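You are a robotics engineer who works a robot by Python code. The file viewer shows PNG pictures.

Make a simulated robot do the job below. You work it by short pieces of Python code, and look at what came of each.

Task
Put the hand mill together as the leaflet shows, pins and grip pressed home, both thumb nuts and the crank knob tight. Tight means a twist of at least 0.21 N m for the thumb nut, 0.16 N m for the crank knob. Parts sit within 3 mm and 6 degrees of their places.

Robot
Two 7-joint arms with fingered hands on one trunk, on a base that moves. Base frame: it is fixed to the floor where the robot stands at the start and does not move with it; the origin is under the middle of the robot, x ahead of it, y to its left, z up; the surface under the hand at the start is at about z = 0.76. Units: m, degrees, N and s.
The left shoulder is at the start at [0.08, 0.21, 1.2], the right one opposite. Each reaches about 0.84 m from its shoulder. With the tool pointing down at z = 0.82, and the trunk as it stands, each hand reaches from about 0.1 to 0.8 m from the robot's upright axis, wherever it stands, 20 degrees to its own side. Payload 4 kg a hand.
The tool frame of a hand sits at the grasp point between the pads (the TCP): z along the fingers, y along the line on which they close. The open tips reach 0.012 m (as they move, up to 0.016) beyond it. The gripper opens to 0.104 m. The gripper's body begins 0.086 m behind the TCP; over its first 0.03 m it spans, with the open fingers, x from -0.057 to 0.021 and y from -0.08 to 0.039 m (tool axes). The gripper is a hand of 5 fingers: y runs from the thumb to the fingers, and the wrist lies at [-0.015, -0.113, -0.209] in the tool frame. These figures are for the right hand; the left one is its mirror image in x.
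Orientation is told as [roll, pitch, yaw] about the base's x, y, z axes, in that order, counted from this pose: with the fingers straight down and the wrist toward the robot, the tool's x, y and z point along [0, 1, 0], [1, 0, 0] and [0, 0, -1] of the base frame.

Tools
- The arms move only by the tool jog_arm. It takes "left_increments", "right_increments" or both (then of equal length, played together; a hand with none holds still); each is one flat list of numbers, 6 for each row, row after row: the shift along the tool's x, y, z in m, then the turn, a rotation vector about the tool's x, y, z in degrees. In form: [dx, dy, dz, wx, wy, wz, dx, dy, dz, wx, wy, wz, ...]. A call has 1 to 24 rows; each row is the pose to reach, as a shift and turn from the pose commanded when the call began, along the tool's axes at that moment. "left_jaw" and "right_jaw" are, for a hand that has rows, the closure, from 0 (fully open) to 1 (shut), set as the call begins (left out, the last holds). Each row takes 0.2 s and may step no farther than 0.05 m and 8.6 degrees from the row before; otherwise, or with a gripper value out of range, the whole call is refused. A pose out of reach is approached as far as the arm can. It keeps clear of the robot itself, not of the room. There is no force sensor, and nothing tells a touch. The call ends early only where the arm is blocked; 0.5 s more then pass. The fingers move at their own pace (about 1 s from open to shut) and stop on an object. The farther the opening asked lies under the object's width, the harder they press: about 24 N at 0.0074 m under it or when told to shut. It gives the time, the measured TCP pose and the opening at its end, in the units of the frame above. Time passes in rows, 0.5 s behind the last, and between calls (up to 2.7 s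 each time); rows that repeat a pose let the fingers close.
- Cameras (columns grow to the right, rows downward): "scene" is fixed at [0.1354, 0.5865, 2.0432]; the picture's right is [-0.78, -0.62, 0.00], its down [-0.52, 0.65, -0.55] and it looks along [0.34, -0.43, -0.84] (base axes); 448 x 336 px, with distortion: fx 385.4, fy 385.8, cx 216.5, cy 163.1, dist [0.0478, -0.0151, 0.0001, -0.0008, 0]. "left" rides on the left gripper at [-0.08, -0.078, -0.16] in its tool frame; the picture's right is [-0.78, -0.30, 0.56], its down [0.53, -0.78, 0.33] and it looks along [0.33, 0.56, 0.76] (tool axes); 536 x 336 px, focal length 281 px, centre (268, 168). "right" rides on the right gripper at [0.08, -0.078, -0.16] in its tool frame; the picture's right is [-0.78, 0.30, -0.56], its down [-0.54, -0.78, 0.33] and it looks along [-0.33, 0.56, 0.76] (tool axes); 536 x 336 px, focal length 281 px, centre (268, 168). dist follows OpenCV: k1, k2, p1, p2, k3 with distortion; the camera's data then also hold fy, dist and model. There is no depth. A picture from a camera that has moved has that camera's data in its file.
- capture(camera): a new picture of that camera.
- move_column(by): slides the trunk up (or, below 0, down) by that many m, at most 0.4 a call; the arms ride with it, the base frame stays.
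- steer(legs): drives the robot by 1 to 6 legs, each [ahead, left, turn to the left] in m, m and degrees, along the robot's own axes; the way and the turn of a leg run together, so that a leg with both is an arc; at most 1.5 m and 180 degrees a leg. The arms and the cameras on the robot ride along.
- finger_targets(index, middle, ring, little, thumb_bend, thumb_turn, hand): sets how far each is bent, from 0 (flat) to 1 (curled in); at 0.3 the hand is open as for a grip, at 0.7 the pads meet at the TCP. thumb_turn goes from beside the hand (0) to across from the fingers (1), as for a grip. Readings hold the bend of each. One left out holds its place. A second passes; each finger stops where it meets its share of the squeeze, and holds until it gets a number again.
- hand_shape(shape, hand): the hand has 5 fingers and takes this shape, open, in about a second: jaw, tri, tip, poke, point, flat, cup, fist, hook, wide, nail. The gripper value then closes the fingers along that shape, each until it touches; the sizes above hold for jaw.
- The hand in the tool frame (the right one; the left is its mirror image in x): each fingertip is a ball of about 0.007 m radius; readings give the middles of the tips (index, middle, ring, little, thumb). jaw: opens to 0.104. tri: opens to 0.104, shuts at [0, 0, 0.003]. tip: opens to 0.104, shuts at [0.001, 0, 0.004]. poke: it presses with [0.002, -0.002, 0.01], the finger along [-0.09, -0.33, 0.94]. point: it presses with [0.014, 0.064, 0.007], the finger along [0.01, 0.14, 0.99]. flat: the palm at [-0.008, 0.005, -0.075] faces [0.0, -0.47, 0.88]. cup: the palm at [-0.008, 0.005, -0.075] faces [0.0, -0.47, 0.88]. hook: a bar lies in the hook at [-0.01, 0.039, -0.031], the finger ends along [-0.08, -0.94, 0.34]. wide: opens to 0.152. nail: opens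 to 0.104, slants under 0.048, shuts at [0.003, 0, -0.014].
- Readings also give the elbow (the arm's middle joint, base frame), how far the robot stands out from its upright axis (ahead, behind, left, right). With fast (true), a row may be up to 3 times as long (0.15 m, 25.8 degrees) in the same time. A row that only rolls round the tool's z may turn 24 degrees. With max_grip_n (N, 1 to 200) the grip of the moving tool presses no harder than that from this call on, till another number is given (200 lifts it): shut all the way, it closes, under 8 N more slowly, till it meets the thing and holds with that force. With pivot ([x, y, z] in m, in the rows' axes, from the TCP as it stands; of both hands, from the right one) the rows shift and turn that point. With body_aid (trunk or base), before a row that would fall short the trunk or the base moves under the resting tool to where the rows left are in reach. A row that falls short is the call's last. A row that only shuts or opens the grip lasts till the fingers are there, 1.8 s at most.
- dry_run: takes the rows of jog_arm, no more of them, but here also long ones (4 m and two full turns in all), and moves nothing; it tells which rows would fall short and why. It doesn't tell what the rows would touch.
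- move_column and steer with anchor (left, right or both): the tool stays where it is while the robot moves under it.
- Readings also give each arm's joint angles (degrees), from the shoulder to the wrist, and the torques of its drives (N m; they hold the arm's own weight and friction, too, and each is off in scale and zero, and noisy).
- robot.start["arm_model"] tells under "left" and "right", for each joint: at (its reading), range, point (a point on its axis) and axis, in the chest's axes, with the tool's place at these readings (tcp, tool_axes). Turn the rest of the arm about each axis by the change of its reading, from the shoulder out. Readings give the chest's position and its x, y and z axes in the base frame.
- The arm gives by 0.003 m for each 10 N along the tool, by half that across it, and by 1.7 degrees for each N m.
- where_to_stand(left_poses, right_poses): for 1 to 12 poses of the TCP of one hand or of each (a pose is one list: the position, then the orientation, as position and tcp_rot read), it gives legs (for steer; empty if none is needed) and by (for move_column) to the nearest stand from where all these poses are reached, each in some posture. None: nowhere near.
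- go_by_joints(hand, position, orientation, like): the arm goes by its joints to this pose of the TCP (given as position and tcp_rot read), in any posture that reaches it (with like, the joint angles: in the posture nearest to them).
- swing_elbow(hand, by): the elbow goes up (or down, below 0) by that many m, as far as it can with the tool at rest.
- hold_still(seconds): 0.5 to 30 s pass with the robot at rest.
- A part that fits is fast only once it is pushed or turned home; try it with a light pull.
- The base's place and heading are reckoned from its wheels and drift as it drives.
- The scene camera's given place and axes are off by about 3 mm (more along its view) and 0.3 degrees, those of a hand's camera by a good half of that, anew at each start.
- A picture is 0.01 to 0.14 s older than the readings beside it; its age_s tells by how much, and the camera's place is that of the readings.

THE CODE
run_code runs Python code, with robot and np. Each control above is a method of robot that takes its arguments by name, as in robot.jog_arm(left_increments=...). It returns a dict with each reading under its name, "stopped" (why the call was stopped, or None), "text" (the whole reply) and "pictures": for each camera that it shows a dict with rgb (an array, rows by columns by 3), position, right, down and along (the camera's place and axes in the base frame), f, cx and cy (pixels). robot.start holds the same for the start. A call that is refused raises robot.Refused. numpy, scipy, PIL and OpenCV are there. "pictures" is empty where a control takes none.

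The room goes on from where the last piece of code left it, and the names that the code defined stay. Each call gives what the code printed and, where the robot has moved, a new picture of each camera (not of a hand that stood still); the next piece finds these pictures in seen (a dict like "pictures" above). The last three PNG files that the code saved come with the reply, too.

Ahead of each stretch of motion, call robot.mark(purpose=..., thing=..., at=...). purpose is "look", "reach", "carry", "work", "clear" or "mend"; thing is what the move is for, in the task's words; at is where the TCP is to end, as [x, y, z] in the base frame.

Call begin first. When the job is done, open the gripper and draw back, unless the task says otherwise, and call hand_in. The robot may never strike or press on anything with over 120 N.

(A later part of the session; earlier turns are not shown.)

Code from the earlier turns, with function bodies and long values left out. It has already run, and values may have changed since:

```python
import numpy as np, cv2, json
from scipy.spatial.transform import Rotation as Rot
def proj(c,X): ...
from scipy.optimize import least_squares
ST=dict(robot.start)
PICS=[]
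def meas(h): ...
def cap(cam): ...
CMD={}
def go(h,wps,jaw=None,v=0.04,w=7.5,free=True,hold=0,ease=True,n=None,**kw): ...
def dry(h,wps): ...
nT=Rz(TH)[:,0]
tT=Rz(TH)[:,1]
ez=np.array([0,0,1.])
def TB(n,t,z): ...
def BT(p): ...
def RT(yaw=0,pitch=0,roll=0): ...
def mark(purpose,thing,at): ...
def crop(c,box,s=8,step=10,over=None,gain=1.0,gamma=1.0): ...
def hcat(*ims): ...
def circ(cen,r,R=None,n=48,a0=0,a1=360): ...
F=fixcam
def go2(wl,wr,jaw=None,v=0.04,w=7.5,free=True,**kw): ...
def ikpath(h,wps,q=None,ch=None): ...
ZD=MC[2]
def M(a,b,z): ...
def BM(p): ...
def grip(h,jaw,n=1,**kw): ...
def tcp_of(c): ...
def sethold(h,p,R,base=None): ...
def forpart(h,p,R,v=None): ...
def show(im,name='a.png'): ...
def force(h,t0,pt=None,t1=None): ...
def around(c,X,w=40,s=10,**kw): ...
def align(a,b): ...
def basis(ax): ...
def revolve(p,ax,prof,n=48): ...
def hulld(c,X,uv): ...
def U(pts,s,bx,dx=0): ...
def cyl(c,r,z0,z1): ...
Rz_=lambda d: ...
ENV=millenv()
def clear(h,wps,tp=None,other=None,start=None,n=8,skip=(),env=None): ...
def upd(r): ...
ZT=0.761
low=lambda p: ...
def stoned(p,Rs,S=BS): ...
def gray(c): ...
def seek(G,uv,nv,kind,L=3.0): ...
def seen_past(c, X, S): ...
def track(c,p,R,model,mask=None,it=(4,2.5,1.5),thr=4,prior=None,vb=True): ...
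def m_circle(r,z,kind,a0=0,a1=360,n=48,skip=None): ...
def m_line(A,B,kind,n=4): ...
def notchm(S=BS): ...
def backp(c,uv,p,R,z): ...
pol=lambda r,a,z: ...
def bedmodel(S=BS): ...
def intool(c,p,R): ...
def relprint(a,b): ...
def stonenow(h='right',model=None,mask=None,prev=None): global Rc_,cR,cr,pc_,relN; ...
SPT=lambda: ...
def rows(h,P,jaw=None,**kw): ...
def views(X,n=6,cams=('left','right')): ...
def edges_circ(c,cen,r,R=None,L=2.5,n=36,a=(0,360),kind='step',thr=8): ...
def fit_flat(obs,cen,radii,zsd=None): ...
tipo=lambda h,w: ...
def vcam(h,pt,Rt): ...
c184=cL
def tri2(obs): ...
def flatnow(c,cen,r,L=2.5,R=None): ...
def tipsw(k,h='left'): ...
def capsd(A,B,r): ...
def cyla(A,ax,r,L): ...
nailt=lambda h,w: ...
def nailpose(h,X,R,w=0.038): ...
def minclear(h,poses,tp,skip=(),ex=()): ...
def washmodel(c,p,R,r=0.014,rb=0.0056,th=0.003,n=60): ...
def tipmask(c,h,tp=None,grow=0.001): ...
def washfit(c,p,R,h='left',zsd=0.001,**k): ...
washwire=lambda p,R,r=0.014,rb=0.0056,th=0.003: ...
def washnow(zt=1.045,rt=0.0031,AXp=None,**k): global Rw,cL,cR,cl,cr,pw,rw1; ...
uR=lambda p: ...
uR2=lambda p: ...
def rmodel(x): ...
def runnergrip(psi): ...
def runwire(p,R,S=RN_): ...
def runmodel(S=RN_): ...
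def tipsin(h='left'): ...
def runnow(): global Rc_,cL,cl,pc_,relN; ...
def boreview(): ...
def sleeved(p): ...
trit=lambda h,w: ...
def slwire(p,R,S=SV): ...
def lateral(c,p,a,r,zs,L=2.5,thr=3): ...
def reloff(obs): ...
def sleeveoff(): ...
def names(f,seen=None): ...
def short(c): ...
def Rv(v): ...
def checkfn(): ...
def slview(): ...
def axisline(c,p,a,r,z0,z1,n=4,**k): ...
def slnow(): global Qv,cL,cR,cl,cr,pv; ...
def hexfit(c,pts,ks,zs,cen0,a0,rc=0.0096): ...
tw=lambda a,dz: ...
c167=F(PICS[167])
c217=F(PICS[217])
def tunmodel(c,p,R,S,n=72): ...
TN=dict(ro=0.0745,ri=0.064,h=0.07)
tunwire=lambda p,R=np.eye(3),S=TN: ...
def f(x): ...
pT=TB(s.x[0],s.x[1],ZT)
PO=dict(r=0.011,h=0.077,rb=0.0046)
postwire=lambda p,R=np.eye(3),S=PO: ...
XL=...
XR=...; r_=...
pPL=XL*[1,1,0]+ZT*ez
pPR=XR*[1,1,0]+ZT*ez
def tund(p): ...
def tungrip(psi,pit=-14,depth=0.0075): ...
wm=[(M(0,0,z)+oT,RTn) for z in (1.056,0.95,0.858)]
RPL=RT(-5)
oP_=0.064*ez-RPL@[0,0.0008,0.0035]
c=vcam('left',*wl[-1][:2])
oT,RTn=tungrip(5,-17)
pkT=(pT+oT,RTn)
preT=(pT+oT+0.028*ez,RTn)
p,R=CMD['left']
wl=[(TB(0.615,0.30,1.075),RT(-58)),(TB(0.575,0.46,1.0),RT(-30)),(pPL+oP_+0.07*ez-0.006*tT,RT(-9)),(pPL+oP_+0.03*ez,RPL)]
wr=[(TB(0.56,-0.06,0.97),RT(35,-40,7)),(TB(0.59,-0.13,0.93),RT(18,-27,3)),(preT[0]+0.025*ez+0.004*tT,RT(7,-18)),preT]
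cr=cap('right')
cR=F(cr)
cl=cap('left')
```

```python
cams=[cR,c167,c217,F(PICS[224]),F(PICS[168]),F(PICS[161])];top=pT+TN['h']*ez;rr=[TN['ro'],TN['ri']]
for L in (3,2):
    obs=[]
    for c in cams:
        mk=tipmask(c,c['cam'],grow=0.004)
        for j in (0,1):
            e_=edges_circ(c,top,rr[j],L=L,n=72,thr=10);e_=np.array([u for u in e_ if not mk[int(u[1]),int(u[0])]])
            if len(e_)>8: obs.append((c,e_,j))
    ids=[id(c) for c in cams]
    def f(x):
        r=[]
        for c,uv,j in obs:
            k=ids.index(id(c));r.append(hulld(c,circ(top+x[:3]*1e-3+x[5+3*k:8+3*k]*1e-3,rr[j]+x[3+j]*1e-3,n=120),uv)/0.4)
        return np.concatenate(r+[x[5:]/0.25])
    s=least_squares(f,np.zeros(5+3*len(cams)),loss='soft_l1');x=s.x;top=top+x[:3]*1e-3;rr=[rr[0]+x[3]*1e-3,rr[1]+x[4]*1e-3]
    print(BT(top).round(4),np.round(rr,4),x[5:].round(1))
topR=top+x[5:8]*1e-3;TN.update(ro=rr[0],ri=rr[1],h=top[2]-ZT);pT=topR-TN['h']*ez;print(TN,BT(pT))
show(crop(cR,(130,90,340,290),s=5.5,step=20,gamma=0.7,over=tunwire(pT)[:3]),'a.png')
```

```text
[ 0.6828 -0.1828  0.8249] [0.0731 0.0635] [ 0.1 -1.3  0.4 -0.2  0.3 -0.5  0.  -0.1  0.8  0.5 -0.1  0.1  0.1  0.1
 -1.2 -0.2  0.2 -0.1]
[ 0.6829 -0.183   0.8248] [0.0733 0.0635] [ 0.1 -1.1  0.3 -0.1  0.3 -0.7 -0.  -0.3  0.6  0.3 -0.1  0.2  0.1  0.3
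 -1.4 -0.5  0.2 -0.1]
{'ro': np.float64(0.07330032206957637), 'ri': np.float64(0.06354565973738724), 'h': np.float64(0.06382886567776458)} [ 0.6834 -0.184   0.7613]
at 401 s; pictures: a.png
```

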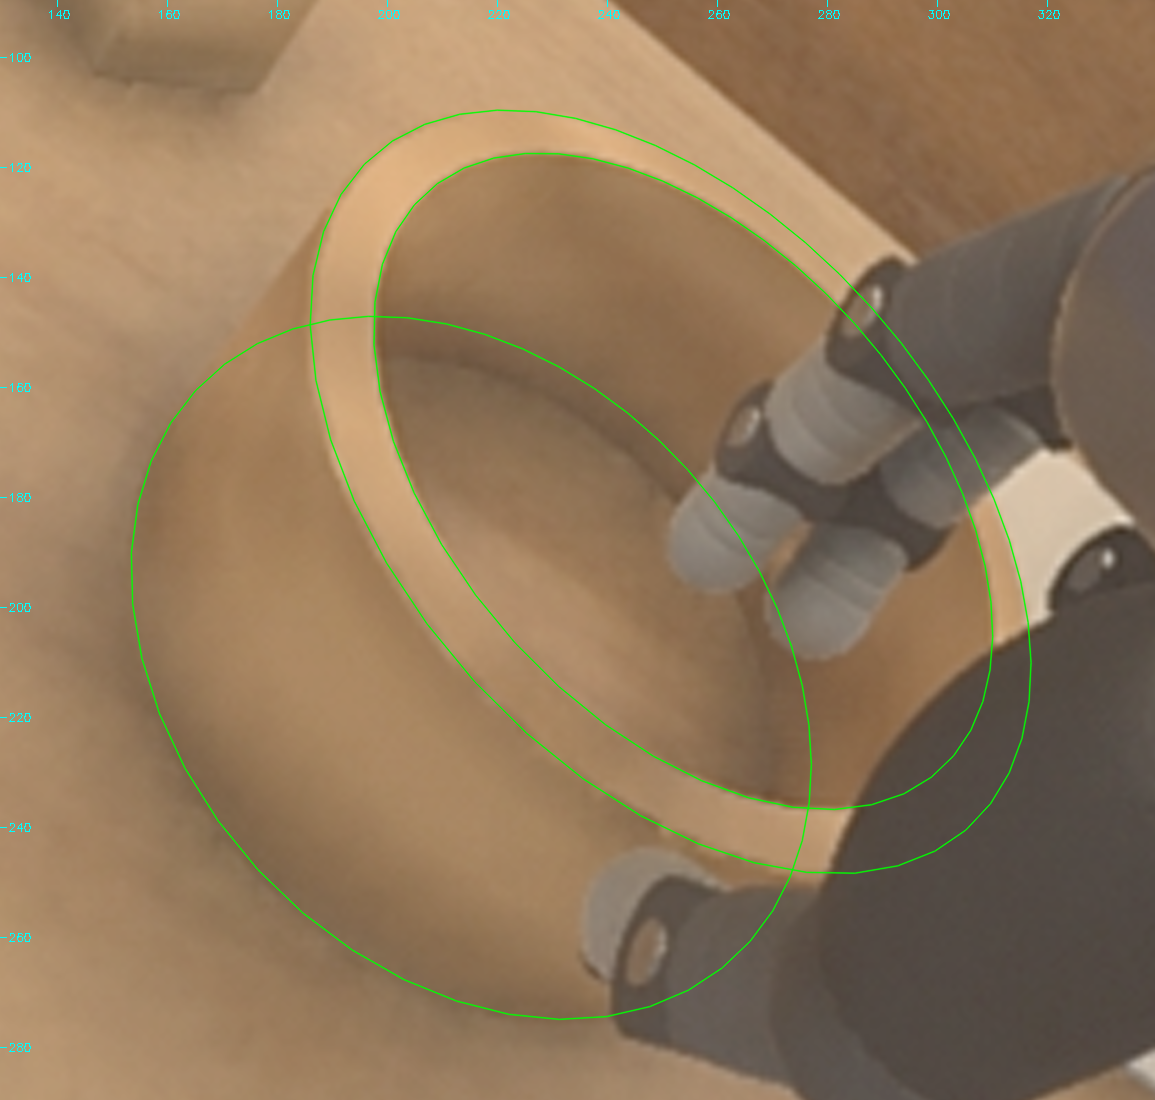

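```python
oT,RTn=tungrip(5,-17,0.0072);pkT=(pT+oT,RTn)
pm,_=meas('right');off=0.5*(pm-CMD['right'][0])
go('right',[(pkT[0]-off,RTn)],v=0.015)
grip('right',1.0,n=3,max_grip_n=200)
TM_=m_circle(TN['ro'],TN['h'],'step',n=90)+m_circle(TN['ri'],TN['h'],'step',n=90)
cr=cap('right');cR=F(cr);MASKT=tipmask(cR,'right',grow=0.004)
pc_,Rc_=track(cR,pT,np.eye(3),TM_,mask=MASKT,thr=8);relN=intool(cR,pc_,Rc_)
def tunnow(mask=None):
    global cr,cR,relN,pc_,Rc_
    cr=cap('right');cR=F(cr);pt,Rt=tcp_of(cR);prev=relN
    pc_,Rc_=track(cR,pt+Rt@prev[0],Rt@prev[1],TM_,mask=MASKT if mask is None else mask,thr=8,it=(6,4,2.5,1.5));Rc_=align(ez,Rc_[:,2]);relN=intool(cR,pc_,Rc_);relprint(prev,relN);tipsin('right');return pc_,Rc_
tipsin('right')
mark('carry','tun',M(0,0,ZD)+oT)
TR0=list(ST['right_joint torques']);p,R=CMD['right']
go('right',[(p+0.028*ez-0.004*nT+0.006*tT,R)],v=0.01);print(force('right',TR0));tunnow()
show(crop(cR,(130,90,340,290),s=5.5,step=20,gamma=0.7,over=tunwire(pc_,Rc_)[:3]),'a.png')
```

```text
right T [ 0.615  -0.1904  0.8178] w 0.0338 err mm [ 0.3 -1.3 -1.5] deg [-0.1  0.1  0.3] t 401.7
right grip w 0.0042 bend [0.69, 0.68, 1.0, 1.0, 0.67, 1.0] err [ 0.3 -1.2 -1.1] t 404.3
[[ 0.0093  0.0079  0.0033]
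 [-0.0084  0.0089  0.0042]
 [-0.0255 -0.0046 -0.0651]
 [-0.0369 -0.006  -0.0699]
 [ 0.001  -0.0115  0.003 ]]
pic 242 right
n 78 med 0.2 sd [ 5.48  4.23  4.16  0.19  0.23 10.02] | T [ 0.6878 -0.1823  0.7588] lean [-0.8  0.2] heading 27.8
tips r,ang,z [[63.8, 150.7, 59.1], [63.1, 166.7, 58.5], [82.1, 157.9, 54.1]]
right T [ 0.611  -0.1846  0.847 ] w 0.0043 err mm [ 0.1 -1.4 -0.3] deg [ 0.1  0.4 -0.2] t 405.5
(array([ 1.7, -0.4, -0.2]), array([-0. , -0. ,  0.3, -0.5,  0.1,  0.1, -0. ]))
pic 243 right
n 24 med 0.5 sd [ 5.4   2.97  3.48  0.44  1.56 12.59] | T [ 0.6655 -0.171   0.7915] lean [ 1.4 -6. ] heading 22.6
   in hand: shift [  7.  -14.5  -8. ] turn [1.9 4.  8.8]
tips r,ang,z [[48.0, 157.8, 53.3], [49.4, 179.9, 55.6], [65.0, 167.7, 51.4]]
at 406 s; pictures: scene, right, a.png
```

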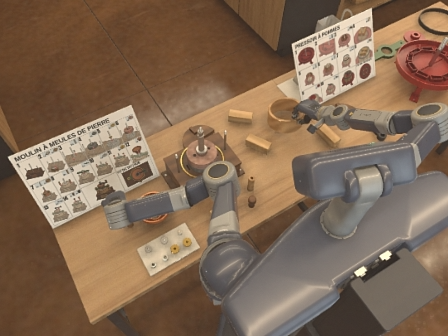

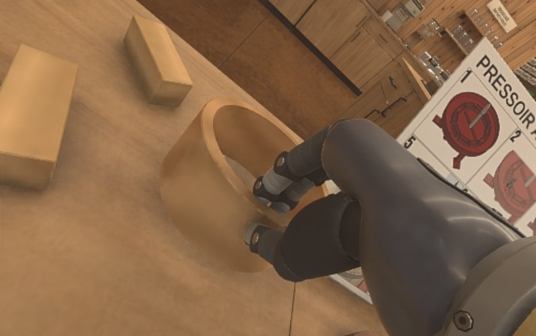

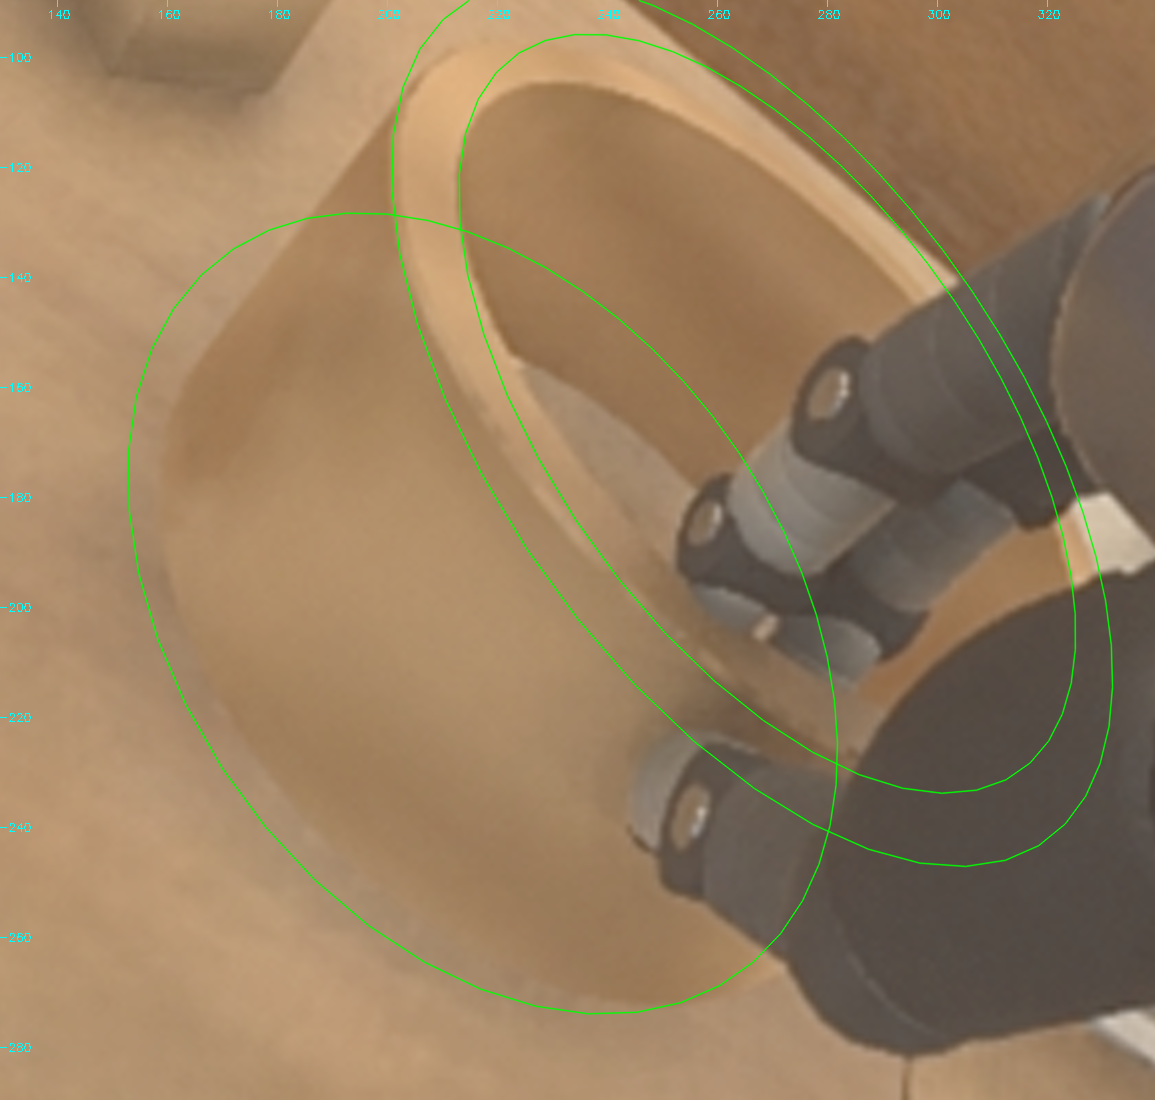

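```python
def tunfit(c,p0,a0,box,s,ti=(),to=(),sil=(),bi=(),usetips=True):
    pt,Rt=tcp_of(c);tw=pt+np.array(c['right_tips'])[[0,1,4]]@Rt.T;Uu=lambda q:U(q,s,box)
    def mk(x):
        a=a0+np.r_[np.radians(x[3:5]),0];return p0+x[:3]*1e-3,a/np.linalg.norm(a)
    def f(x):
        p,a=mk(x);B_=basis(a);r=[]
        if len(ti): r.append(hulld(c,circ(p+TN['h']*a,TN['ri'],B_,n=120),Uu(ti))/0.5)
        if len(to): r.append(hulld(c,circ(p+TN['h']*a,TN['ro'],B_,n=120),Uu(to))/0.7)
        if len(sil): r.append(hulld(c,revolve(p,a,[(TN['ro'],0),(TN['ro'],TN['h'])],n=120),Uu(sil))/0.7)
        if len(bi): r.append(hulld(c,circ(p,TN['ri'],B_,n=120),Uu(bi))/0.7)
        if usetips: X=(tw-p)@B_;r.append((np.hypot(X[:,0],X[:,1])-[TN['ri']-0.0047,TN['ri']-0.0047,TN['ro']+0.0047])/0.0015)
        return np.concatenate(r)
    s_=least_squares(f,np.zeros(5));p,a=mk(s_.x);X=(tw-p)@basis(a)
    print('rms',np.sqrt((s_.fun**2).mean()).round(2),'sd',np.sqrt(np.diag(np.linalg.inv(s_.jac.T@s_.jac))).round(2),'T',BT(p).round(4),'lean',np.degrees(BT(a))[:2].round(1),'tips r',(np.hypot(X[:,0],X[:,1])*1000).round(1),'z',(X[:,2]*1000).round(1));return p,align(ez,a)
pc_,Rc_=tunfit(cR,pT+0.028*ez,ez,(130,90),5.5,ti=[(460,160),(475,110),(520,85),(600,88),(720,140),(850,240),(915,300),(1062,530),(470,260),(510,350),(600,490)],to=[(395,120),(430,62),(490,45),(393,200),(500,465),(850,195),(950,280),(1085,530)],
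   sil=[(163,450),(185,385),(290,245),(350,160),(180,620),(240,740),(350,860),(480,950),(620,1000),(720,990)],bi=[(540,368),(620,420),(700,480)])
show(crop(cR,(130,90,340,290),s=5.5,step=20,gamma=0.7,over=tunwire(pc_,Rc_)),'a.png')
```

```text
rms 1.66 sd [0.4  0.27 0.32 0.22 0.19] T [ 0.6702 -0.1789  0.7837] lean [ 7.3 -0.5] tips r [59.1 59.1 75.2] z [55.  55.6 50.5]
at 406 s; pictures: a.png
```

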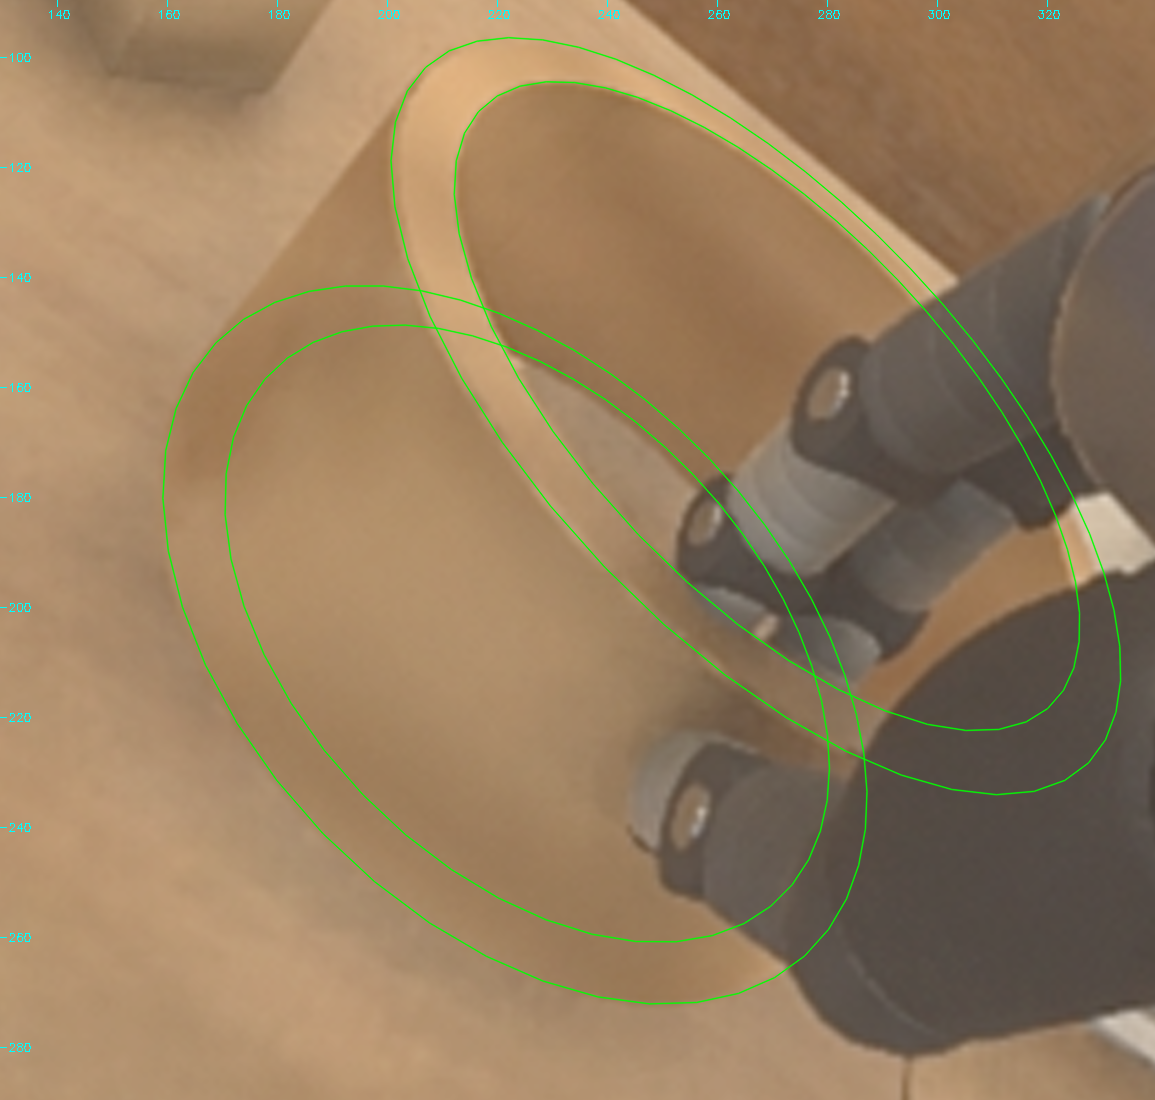

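```python
def tunmodel(c,p,R,S=TN,n=90):
    v=R.T@(np.asarray(c['position'])-p);m=m_circle(S['ro'],S['h'],'step',n=n)+m_circle(S['ri'],S['h'],'step',n=n)
    for X,t,k in m_circle(S['ro'],0,'step',n=n):
        if (v-X)[:2]@X[:2]>0: m.append((X,t,k))
    a0=np.arctan2(v[1],v[0]);da=np.arccos(S['ro']/np.hypot(*v[:2]))
    for sg in (1,-1): m+=m_line(pol(S['ro'],np.degrees(a0+sg*da),0.003),pol(S['ro'],np.degrees(a0+sg*da),S['h']-0.003),'step',10)
    return m
def tunnow(it=(4,2.5,1.5)):
    global cr,cR,relN,pc_,Rc_
    cr=cap('right');cR=F(cr);pt,Rt=tcp_of(cR);prev=relN;p,R=pt+Rt@prev[0],Rt@prev[1];tw=pt+np.array(ST['right_fingertips'])[[0,1,4]]@Rt.T;R0=R
    def pr(q,Q):
        X=(tw-q)@Q;return np.r_[(np.hypot(X[:,0],X[:,1])-[0.0591,0.0591,0.0758])/0.001,(Q[:,0]@R0[:,1])/0.002]
    pc_,Rc_=track(cR,p,R,tunmodel(cR,p,R),mask=MASKT,thr=5,it=it,prior=pr);relN=intool(cR,pc_,Rc_);relprint(prev,relN);tipsin('right');return pc_,Rc_
MASKT=tipmask(cR,'right',grow=0.002)
relN=intool(cR,pc_,Rc_);tunnow(it=(2,1.5))
del ENV['tun'];sethold('right',pc_,Rc_)
wps=[forpart('right',TB(0.665,-0.16,0.82),align(ez,Rc_[:,2]*0.5+ez*0.5)),forpart('right',TB(0.65,-0.10,0.88),np.eye(3))]
go('right',wps,v=0.025,w=3);tunnow()
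show(crop(cR,(130,60,340,290),s=4.8,step=20,gamma=0.7,over=tunwire(pc_,Rc_)[:3]),'a.png')
```

```text
pic 244 right
n 131 med 0.17 sd [0.16 0.09 0.14 0.07 0.1  0.11] | T [ 0.6703 -0.1786  0.783 ] lean [ 7.4 -1.1] heading 20.7
   in hand: shift [ 0.4 -0.1  0.7] turn [-0.   0.5  0.2]
tips r,ang,z [[59.2, 155.2, 55.6], [59.2, 173.6, 56.4], [75.3, 164.2, 51.2]]
right T [ 0.5817 -0.1035  0.9372] w 0.0033 err mm [-1.  -0.   1.1] deg [-0.3  0.1  0. ] t 407.5
pic 245 right
n 144 med 0.15 sd [0.15 0.08 0.1  0.07 0.07 0.11] | T [ 0.6498 -0.0958  0.8843] lean [-2.4  0.7] heading 20.7
   in hand: shift [ 3.   1.6 -1.9] turn [-2.  -0.5 -0.2]
tips r,ang,z [[58.2, 156.0, 55.5], [58.4, 178.3, 55.9], [76.0, 166.0, 49.3]]
at 408 s; pictures: scene, right, a.png
```

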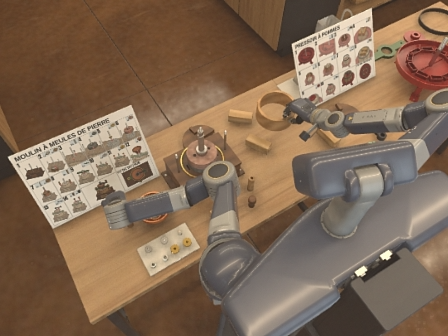

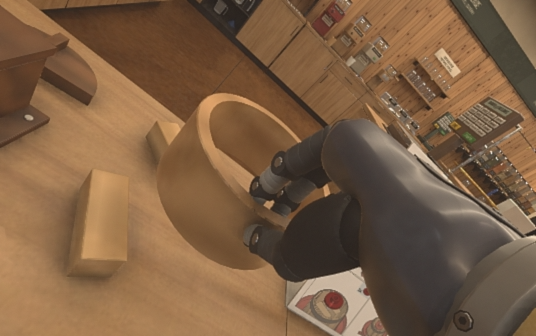

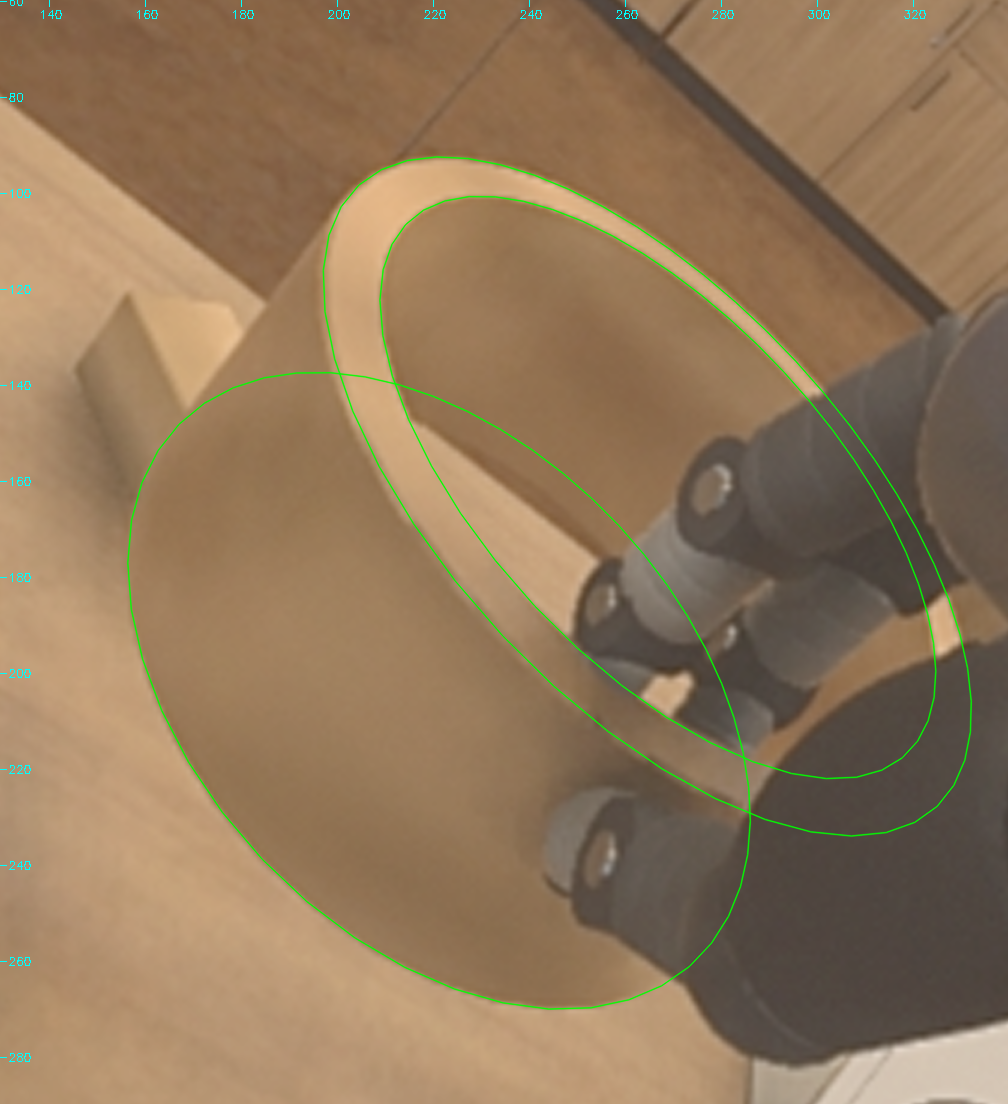

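```python
sethold('right',pc_,Rc_);I3=np.eye(3)
wps=[forpart('right',TB(0.64,0.0,0.99),I3),forpart('right',TB(0.632,0.12,1.06),I3),forpart('right',M(0,-0.035,1.058),I3),forpart('right',M(0,0,1.01),I3),forpart('right',M(0,0,0.925),I3,0.015)]
print([k for k in ST if 'elbow' in k],BT(np.array(ST['left_elbow'])).round(3));ikpath('right',[w[:2] for w in wps]);dry('right',[w[:2] for w in wps]);clear('right',[w[:2] for w in wps])
```

```text
['left_elbow', 'right_elbow'] [0.376 0.311 1.13 ]
right [ 0.5751 -0.0081  1.0445] [ 70.  91. -95. 117.  37. -47.  64.] err 0.0 0.0 elbow [ 0.2  -0.27  1.22]
right [0.5671 0.1119 1.1145] [ 46.  94. -80. 118.  43. -75.  71.] err 0.0 0.0 elbow [ 0.31 -0.21  1.23]
right [0.5642 0.1976 1.1125] [ 27.  93. -81. 112.  38. -86.  79.] err 0.0 0.0 elbow [ 0.38 -0.13  1.23]
right [0.5638 0.2326 1.0645] [ 19.  89. -89. 108.  30. -86.  85.] err 0.0 0.0 elbow [ 0.4  -0.1   1.21]
right [0.5638 0.2326 0.9795] [ 20.  73. -96. 106.  13. -83.  85.] err 0.0 0.0 elbow [ 0.38 -0.1   1.13]
every row is in reach
right fingertips at the last pose, as now bent (base frame): [[0.621, 0.028, 0.975], [0.616, 0.007, 0.976], [0.576, 0.005, 1.036], [0.57, -0.006, 1.041], [0.601, 0.023, 0.969]]
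right {}
at 408 s; pictures: scene
```

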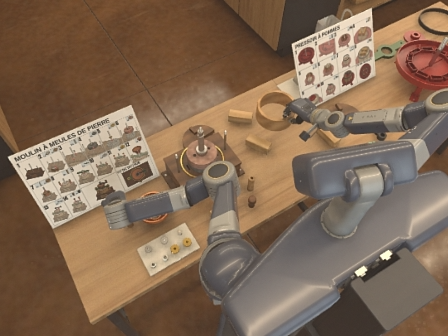

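```python
mark('carry','tun',M(0,0,ZD)+oT)
r=upd(robot.swing_elbow(hand='left',by=-0.18));print(r['stopped'],BT(np.array(ST['left_elbow'])).round(3),ST['left_joint angles'],ST['t']);print(BT(meas('left')[0]-CMD['left'][0])*1000)
tunnow()
```

```text
None [0.259 0.402 0.95 ] [-10.5, 31.3, 48.1, 89.6, 1.9, -83.3, -43.6] 409.3
[ 0.4161  1.221  -0.3967]
pic 246 right
n 147 med 0.13 sd [0.14 0.08 0.09 0.07 0.07 0.11] | T [ 0.6492 -0.0928  0.8828] lean [-3.1  0.9] heading 20.8
   in hand: shift [ 3.7  0.5 -0.2] turn [-0.8 -0.2 -0.1]
tips r,ang,z [[59.0, 159.9, 55.0], [58.7, -179.5, 55.1], [76.0, 168.9, 49.9]]
at 409 s; pictures: scene
```

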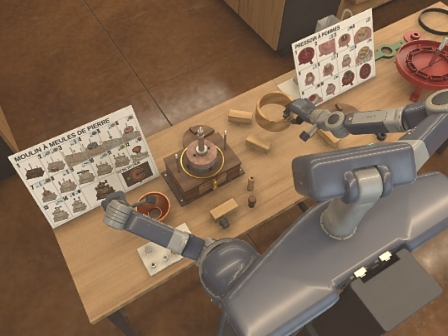

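```python
for k in (242,243,245,246): print(k,np.array(PICS[k]['right_tips'])[[0,1,4]].round(4).tolist())
print(ST['right_bend'],relN[0])
show(hcat(*[crop(F(PICS[k]),(230,150,330,260),s=6,step=20,gamma=0.6) for k in (243,245,246)]),'a.png')
```

```text
242 [[0.0093, 0.0079, 0.0033], [-0.0084, 0.0089, 0.0042], [0.001, -0.0115, 0.003]]
243 [[0.0087, 0.0087, 0.0042], [-0.0102, 0.0089, 0.004], [-0.0003, -0.0086, 0.0017]]
245 [[0.0114, 0.0085, 0.004], [-0.0112, 0.0093, 0.0044], [0.0009, -0.011, 0.0031]]
246 [[0.0114, 0.0067, 0.0043], [-0.0095, 0.0088, 0.0054], [0.0009, -0.011, 0.0031]]
[0.7, 0.68, 1.0, 1.0, 0.67, 1.0] [0.0077 0.0417 0.0768]
at 409 s; pictures: a.png
```

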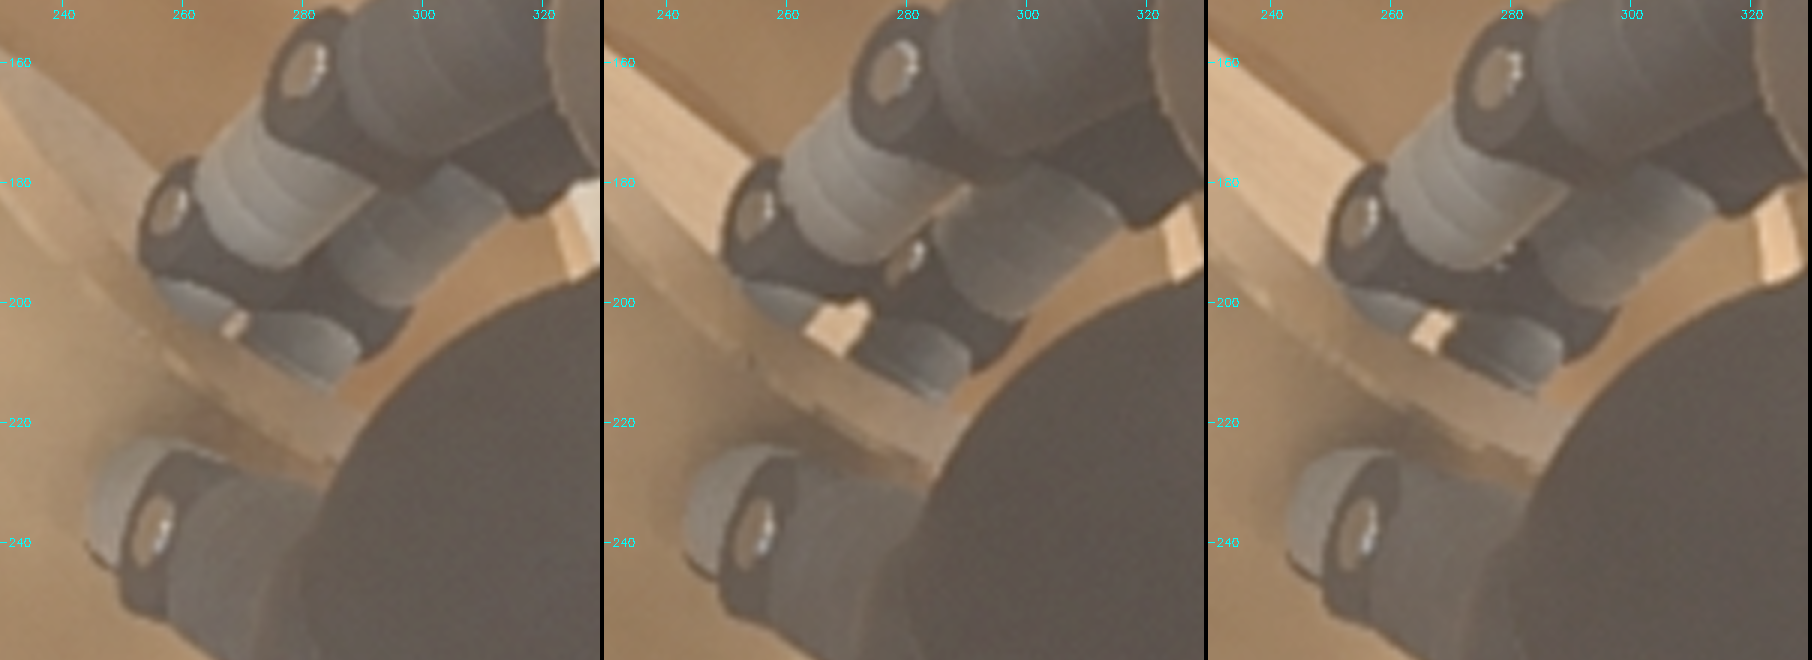

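```python
sethold('right',pc_,Rc_)
wps=[forpart('right',TB(0.64,0.0,0.99),I3),forpart('right',TB(0.632,0.12,1.06),I3),forpart('right',M(0,-0.035,1.058),I3),forpart('right',M(0,0,1.01),I3),forpart('right',M(0,0,0.922),I3,0.02)]
go('right',wps,v=0.036,w=4,hold=1);tunnow(it=(6,4,2.5,1.5));print(BM(pc_).round(4),np.array(ST['right_fingertips'])[[0,1,4]])
show(crop(cR,(90,60,360,330),s=4.2,step=20,gamma=0.7,over=tunwire(pc_,Rc_)[:3]+[(circ(M(0,0,ZD+0.004),0.076),(255,0,0)),(circ(M(0,0,ZD+0.004),0.0803),(255,0,0))]),'a.png')
```

```text
right T [0.5647 0.2287 0.9756] w 0.0043 err mm [-0.6 -0.7 -3.1] deg [-0.1 -0.1  0. ] t 416.0
pic 247 right
n 44 med 0.56 sd [0.53 0.24 0.35 0.19 0.16 0.12] | T [0.6243 0.2436 0.9223] lean [3.6 1.3] heading 20.6
   in hand: shift [ 3.1 -4.6 -5.5] turn [ 3.8 -1.2 -0.6]
tips r,ang,z [[54.3, 167.7, 49.0], [60.8, -174.6, 48.9], [71.9, 170.2, 42.1]]
[-0.0044  0.003   0.9223] [[ 0.008   0.0086  0.0041]
 [-0.0107  0.0063  0.003 ]
 [ 0.0037 -0.01    0.003 ]]
at 416 s; pictures: scene, right, a.png
```

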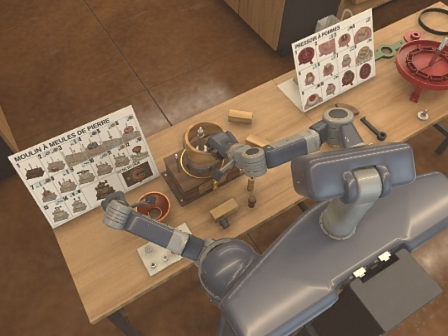

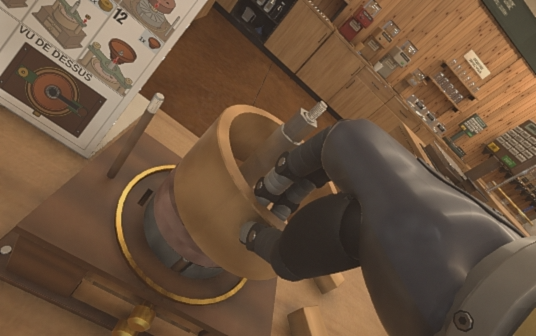

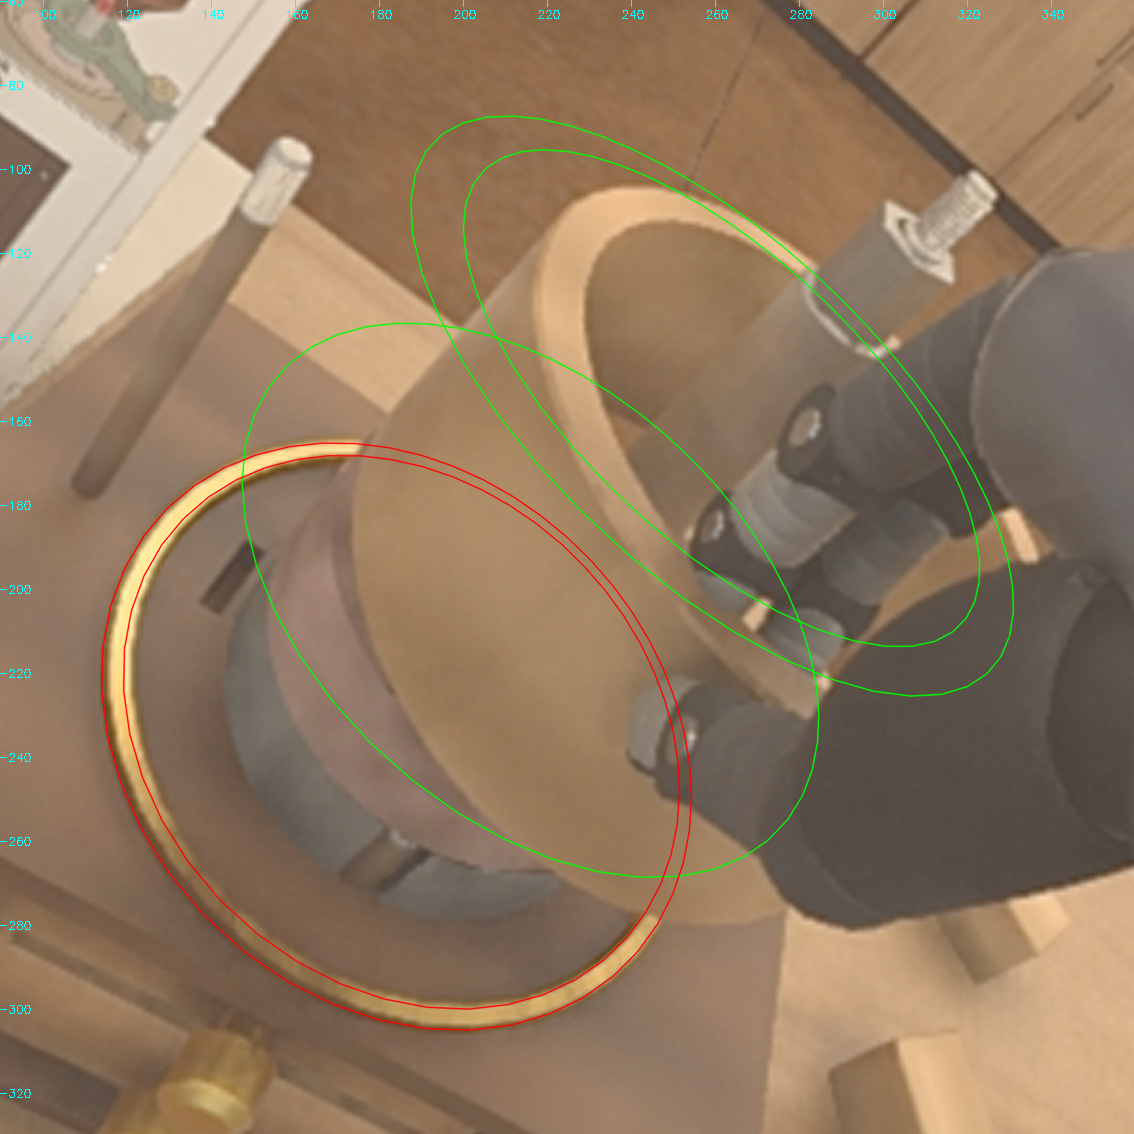

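```python
pc_,Rc_=tunfit(cR,M(0,-0.02,0.92),ez,(90,60),4.2,ti=[(585,310),(600,255),(660,221),(730,237),(800,283),(600,410),(650,500),(1005,520),(1020,555)],to=[(535,300),(555,230),(620,188),(700,200),(800,258),(545,390),(1028,520),(1040,548)],
   sil=[(545,238),(430,360),(365,445),(352,520),(375,640),(440,755),(540,860),(650,915),(730,923),(780,912)])
relN=intool(cR,pc_,Rc_);tunnow(it=(2,1.5));print(BM(pc_).round(4),force('right',TR0))
show(crop(cR,(90,60,360,330),s=4.2,step=20,gamma=0.7,over=tunwire(pc_,Rc_)[:3]),'a.png')
```

```text
rms 1.16 sd [0.41 0.31 0.29 0.28 0.18] T [0.631  0.2208 0.9182] lean [ 0.3 -1.5] tips r [60.2 58.5 75.7] z [55.8 56.6 50.2]
pic 248 right
n 119 med 0.25 sd [0.17 0.11 0.14 0.11 0.1  0.11] | T [0.6308 0.2216 0.9184] lean [-0.2 -2.2] heading 20.5
   in hand: shift [ 0.8 -0.  -0.2] turn [-0.6  0.6  0.3]
tips r,ang,z [[59.5, 142.3, 56.0], [57.8, 160.7, 57.1], [75.1, 150.7, 50.6]]
[ 0.0019 -0.0191  0.9184] (array([-2.1,  1.3,  6.2]), array([-0.6,  4.9,  2.2, -1.4,  0.7, -0. ,  0.1]))
at 416 s; pictures: a.png
```

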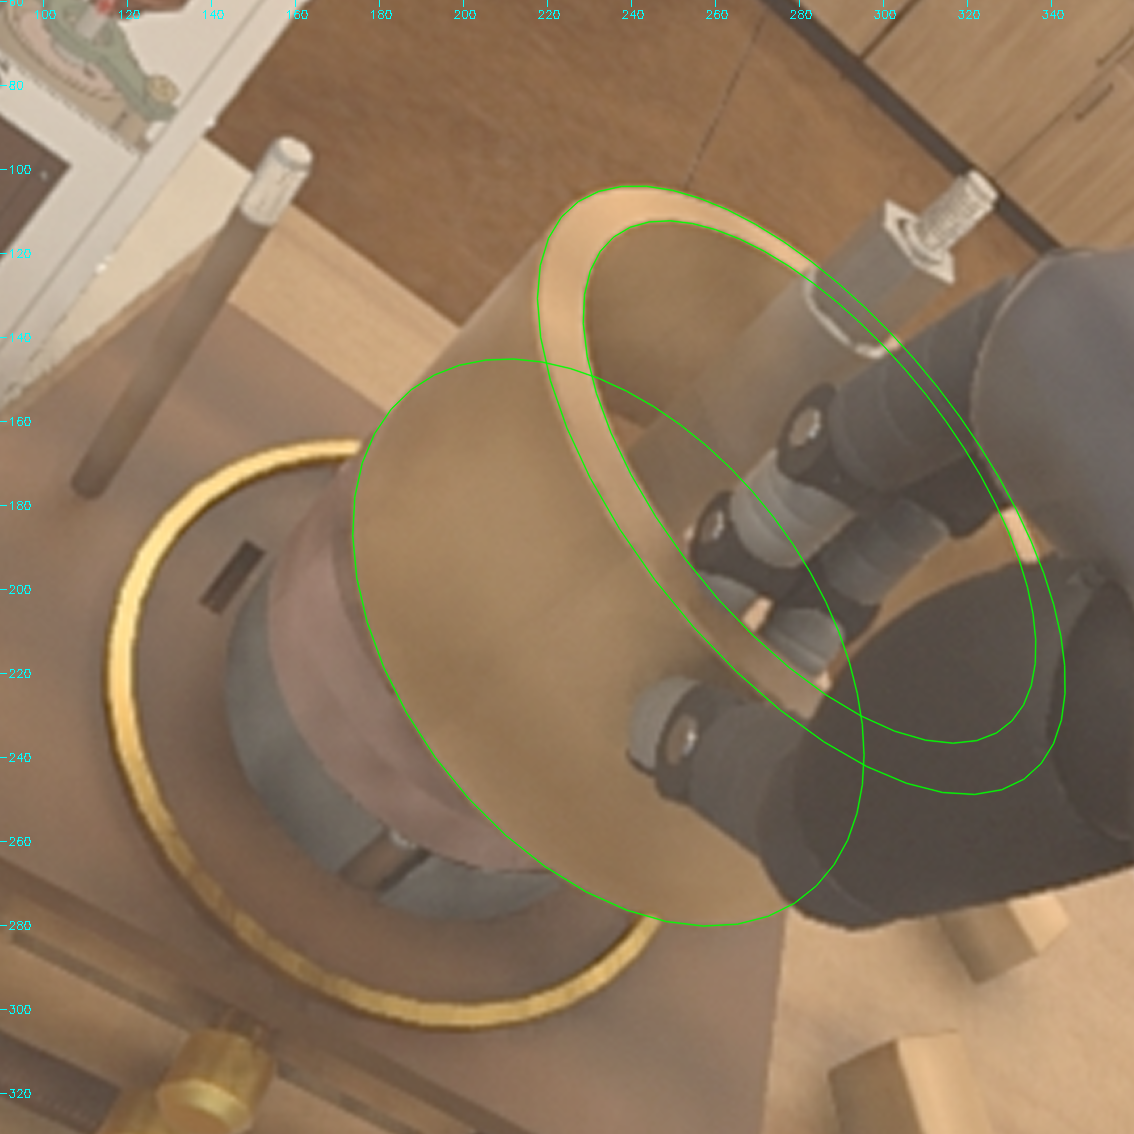

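```python
sethold('right',pc_,Rc_);R_l=align(Rc_[:,2],ez)@Rc_
go('right',[forpart('right',M(0,0,0.915),R_l)],v=0.012);tunnow(it=(6,4,2.5,1.5));print(BM(pc_).round(4),np.array(ST['right_fingertips'])[[0,1,4]])
def tunview(): show(crop(cR,(90,60,360,330),s=4.2,step=20,gamma=0.7,over=tunwire(pc_,Rc_)[:3]+[(circ(M(0,0,ZD+0.004),0.076),(255,0,0)),(circ(M(0,0,ZD+0.004),0.0803),(255,0,0))]),'a.png')
tunview()
```

```text
right T [0.5639 0.2512 0.971 ] w 0.0041 err mm [ 0.6  0.4 -4.2] deg [-0.6  0.1 -0.2] t 416.9
pic 249 right
n 58 med 0.23 sd [0.39 0.26 0.28 0.17 0.16 0.11] | T [0.6224 0.2495 0.9144] lean [ 4.6 -0.1] heading 20.2
   in hand: shift [ 8.4 -4.5 -2.5] turn [4.5 1.  0.2]
tips r,ang,z [[56.2, 150.1, 51.3], [53.2, 168.2, 53.2], [71.8, 159.9, 46.2]]
[-0.0062  0.0089  0.9144] [[ 0.0071  0.0084  0.0041]
 [-0.0104  0.01    0.004 ]
 [-0.0008 -0.0095  0.0019]]
at 417 s; pictures: scene, right, a.png
```

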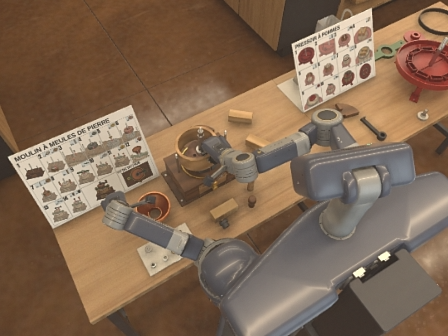

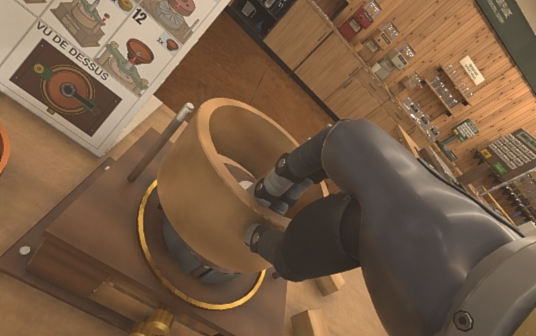

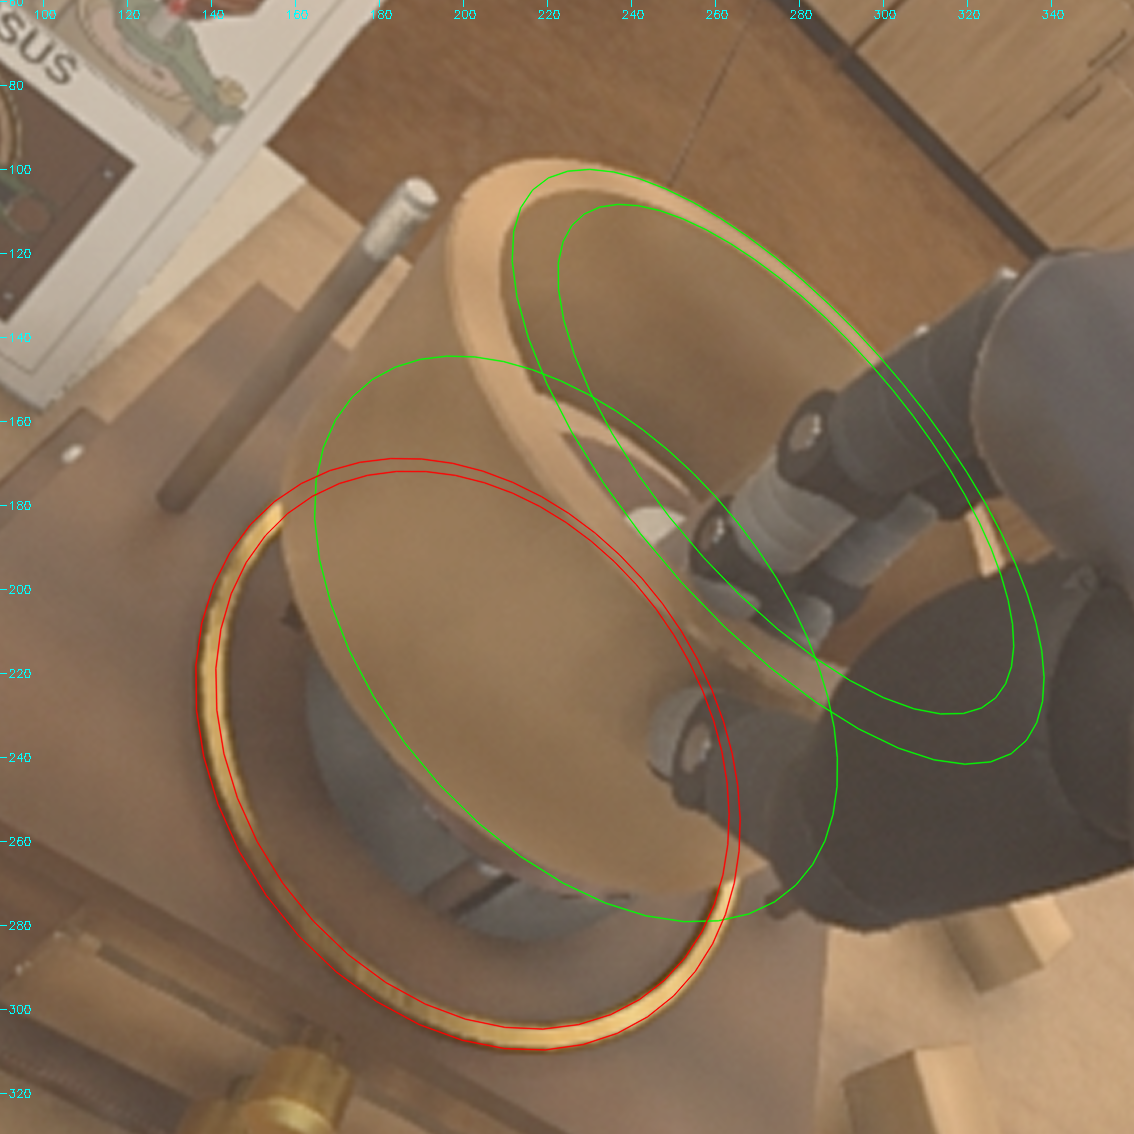

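```python
def tunnow2():
    """try several swings about the pinch and keep the best fit"""
    global cr,cR,relN,pc_,Rc_
    cr=cap('right');cR=F(cr);pt,Rt=tcp_of(cR);p0,R0=pt+Rt@relT[0],Rt@relT[1];tw=pt+np.array(ST['right_fingertips'])[[0,1,4]]@Rt.T;best=None
    for yw in (-18,-12,-6,0,6,12):
        p,R=pt+Rz_(yw)@(p0-pt),R0
        def pr(q,Q):
            X=(tw-q)@Q;return np.r_[(np.hypot(X[:,0],X[:,1])-[0.0588,0.0588,0.0758])/0.001,(Q[:,0]@R0[:,1])/0.002]
        q,Q=track(cR,p,R,tunmodel(cR,p,R),mask=MASKT,thr=5,it=(5,3,1.5),prior=pr,vb=False);n=(np.abs(track.last[1])<0.5).sum()
        if best is None or n>best[0]: best=(n,q,Q)
    n,pc_,Rc_=best;relN=intool(cR,pc_,Rc_);print('n',n,'M',BM(pc_).round(4),'lean',np.degrees(BT(Rc_[:,2]))[:2].round(1),'in hand',(relN[0]*1000).round(1));tipsin('right')
c245=F(PICS[245]);pt,Rt=tcp_of(c245);relT=(np.array([0.004,0.0412,0.077]),Rt.T@align(ez,(ez+np.radians(-2.4)*nT+np.radians(0.7)*tT)))
relT=(relT[0],Rot.from_matrix(relT[1]).as_matrix())
tunnow2();tunview()
```

```text
pic 250 right
n 58 M [-0.0029  0.0147  0.9142] lean [1.6 3.2] in hand [ 2.3 38.9 75.7]
tips r,ang,z [[55.8, 159.4, 54.4], [55.6, 177.5, 55.2], [73.0, 166.8, 49.6]]
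at 417 s; pictures: a.png
```

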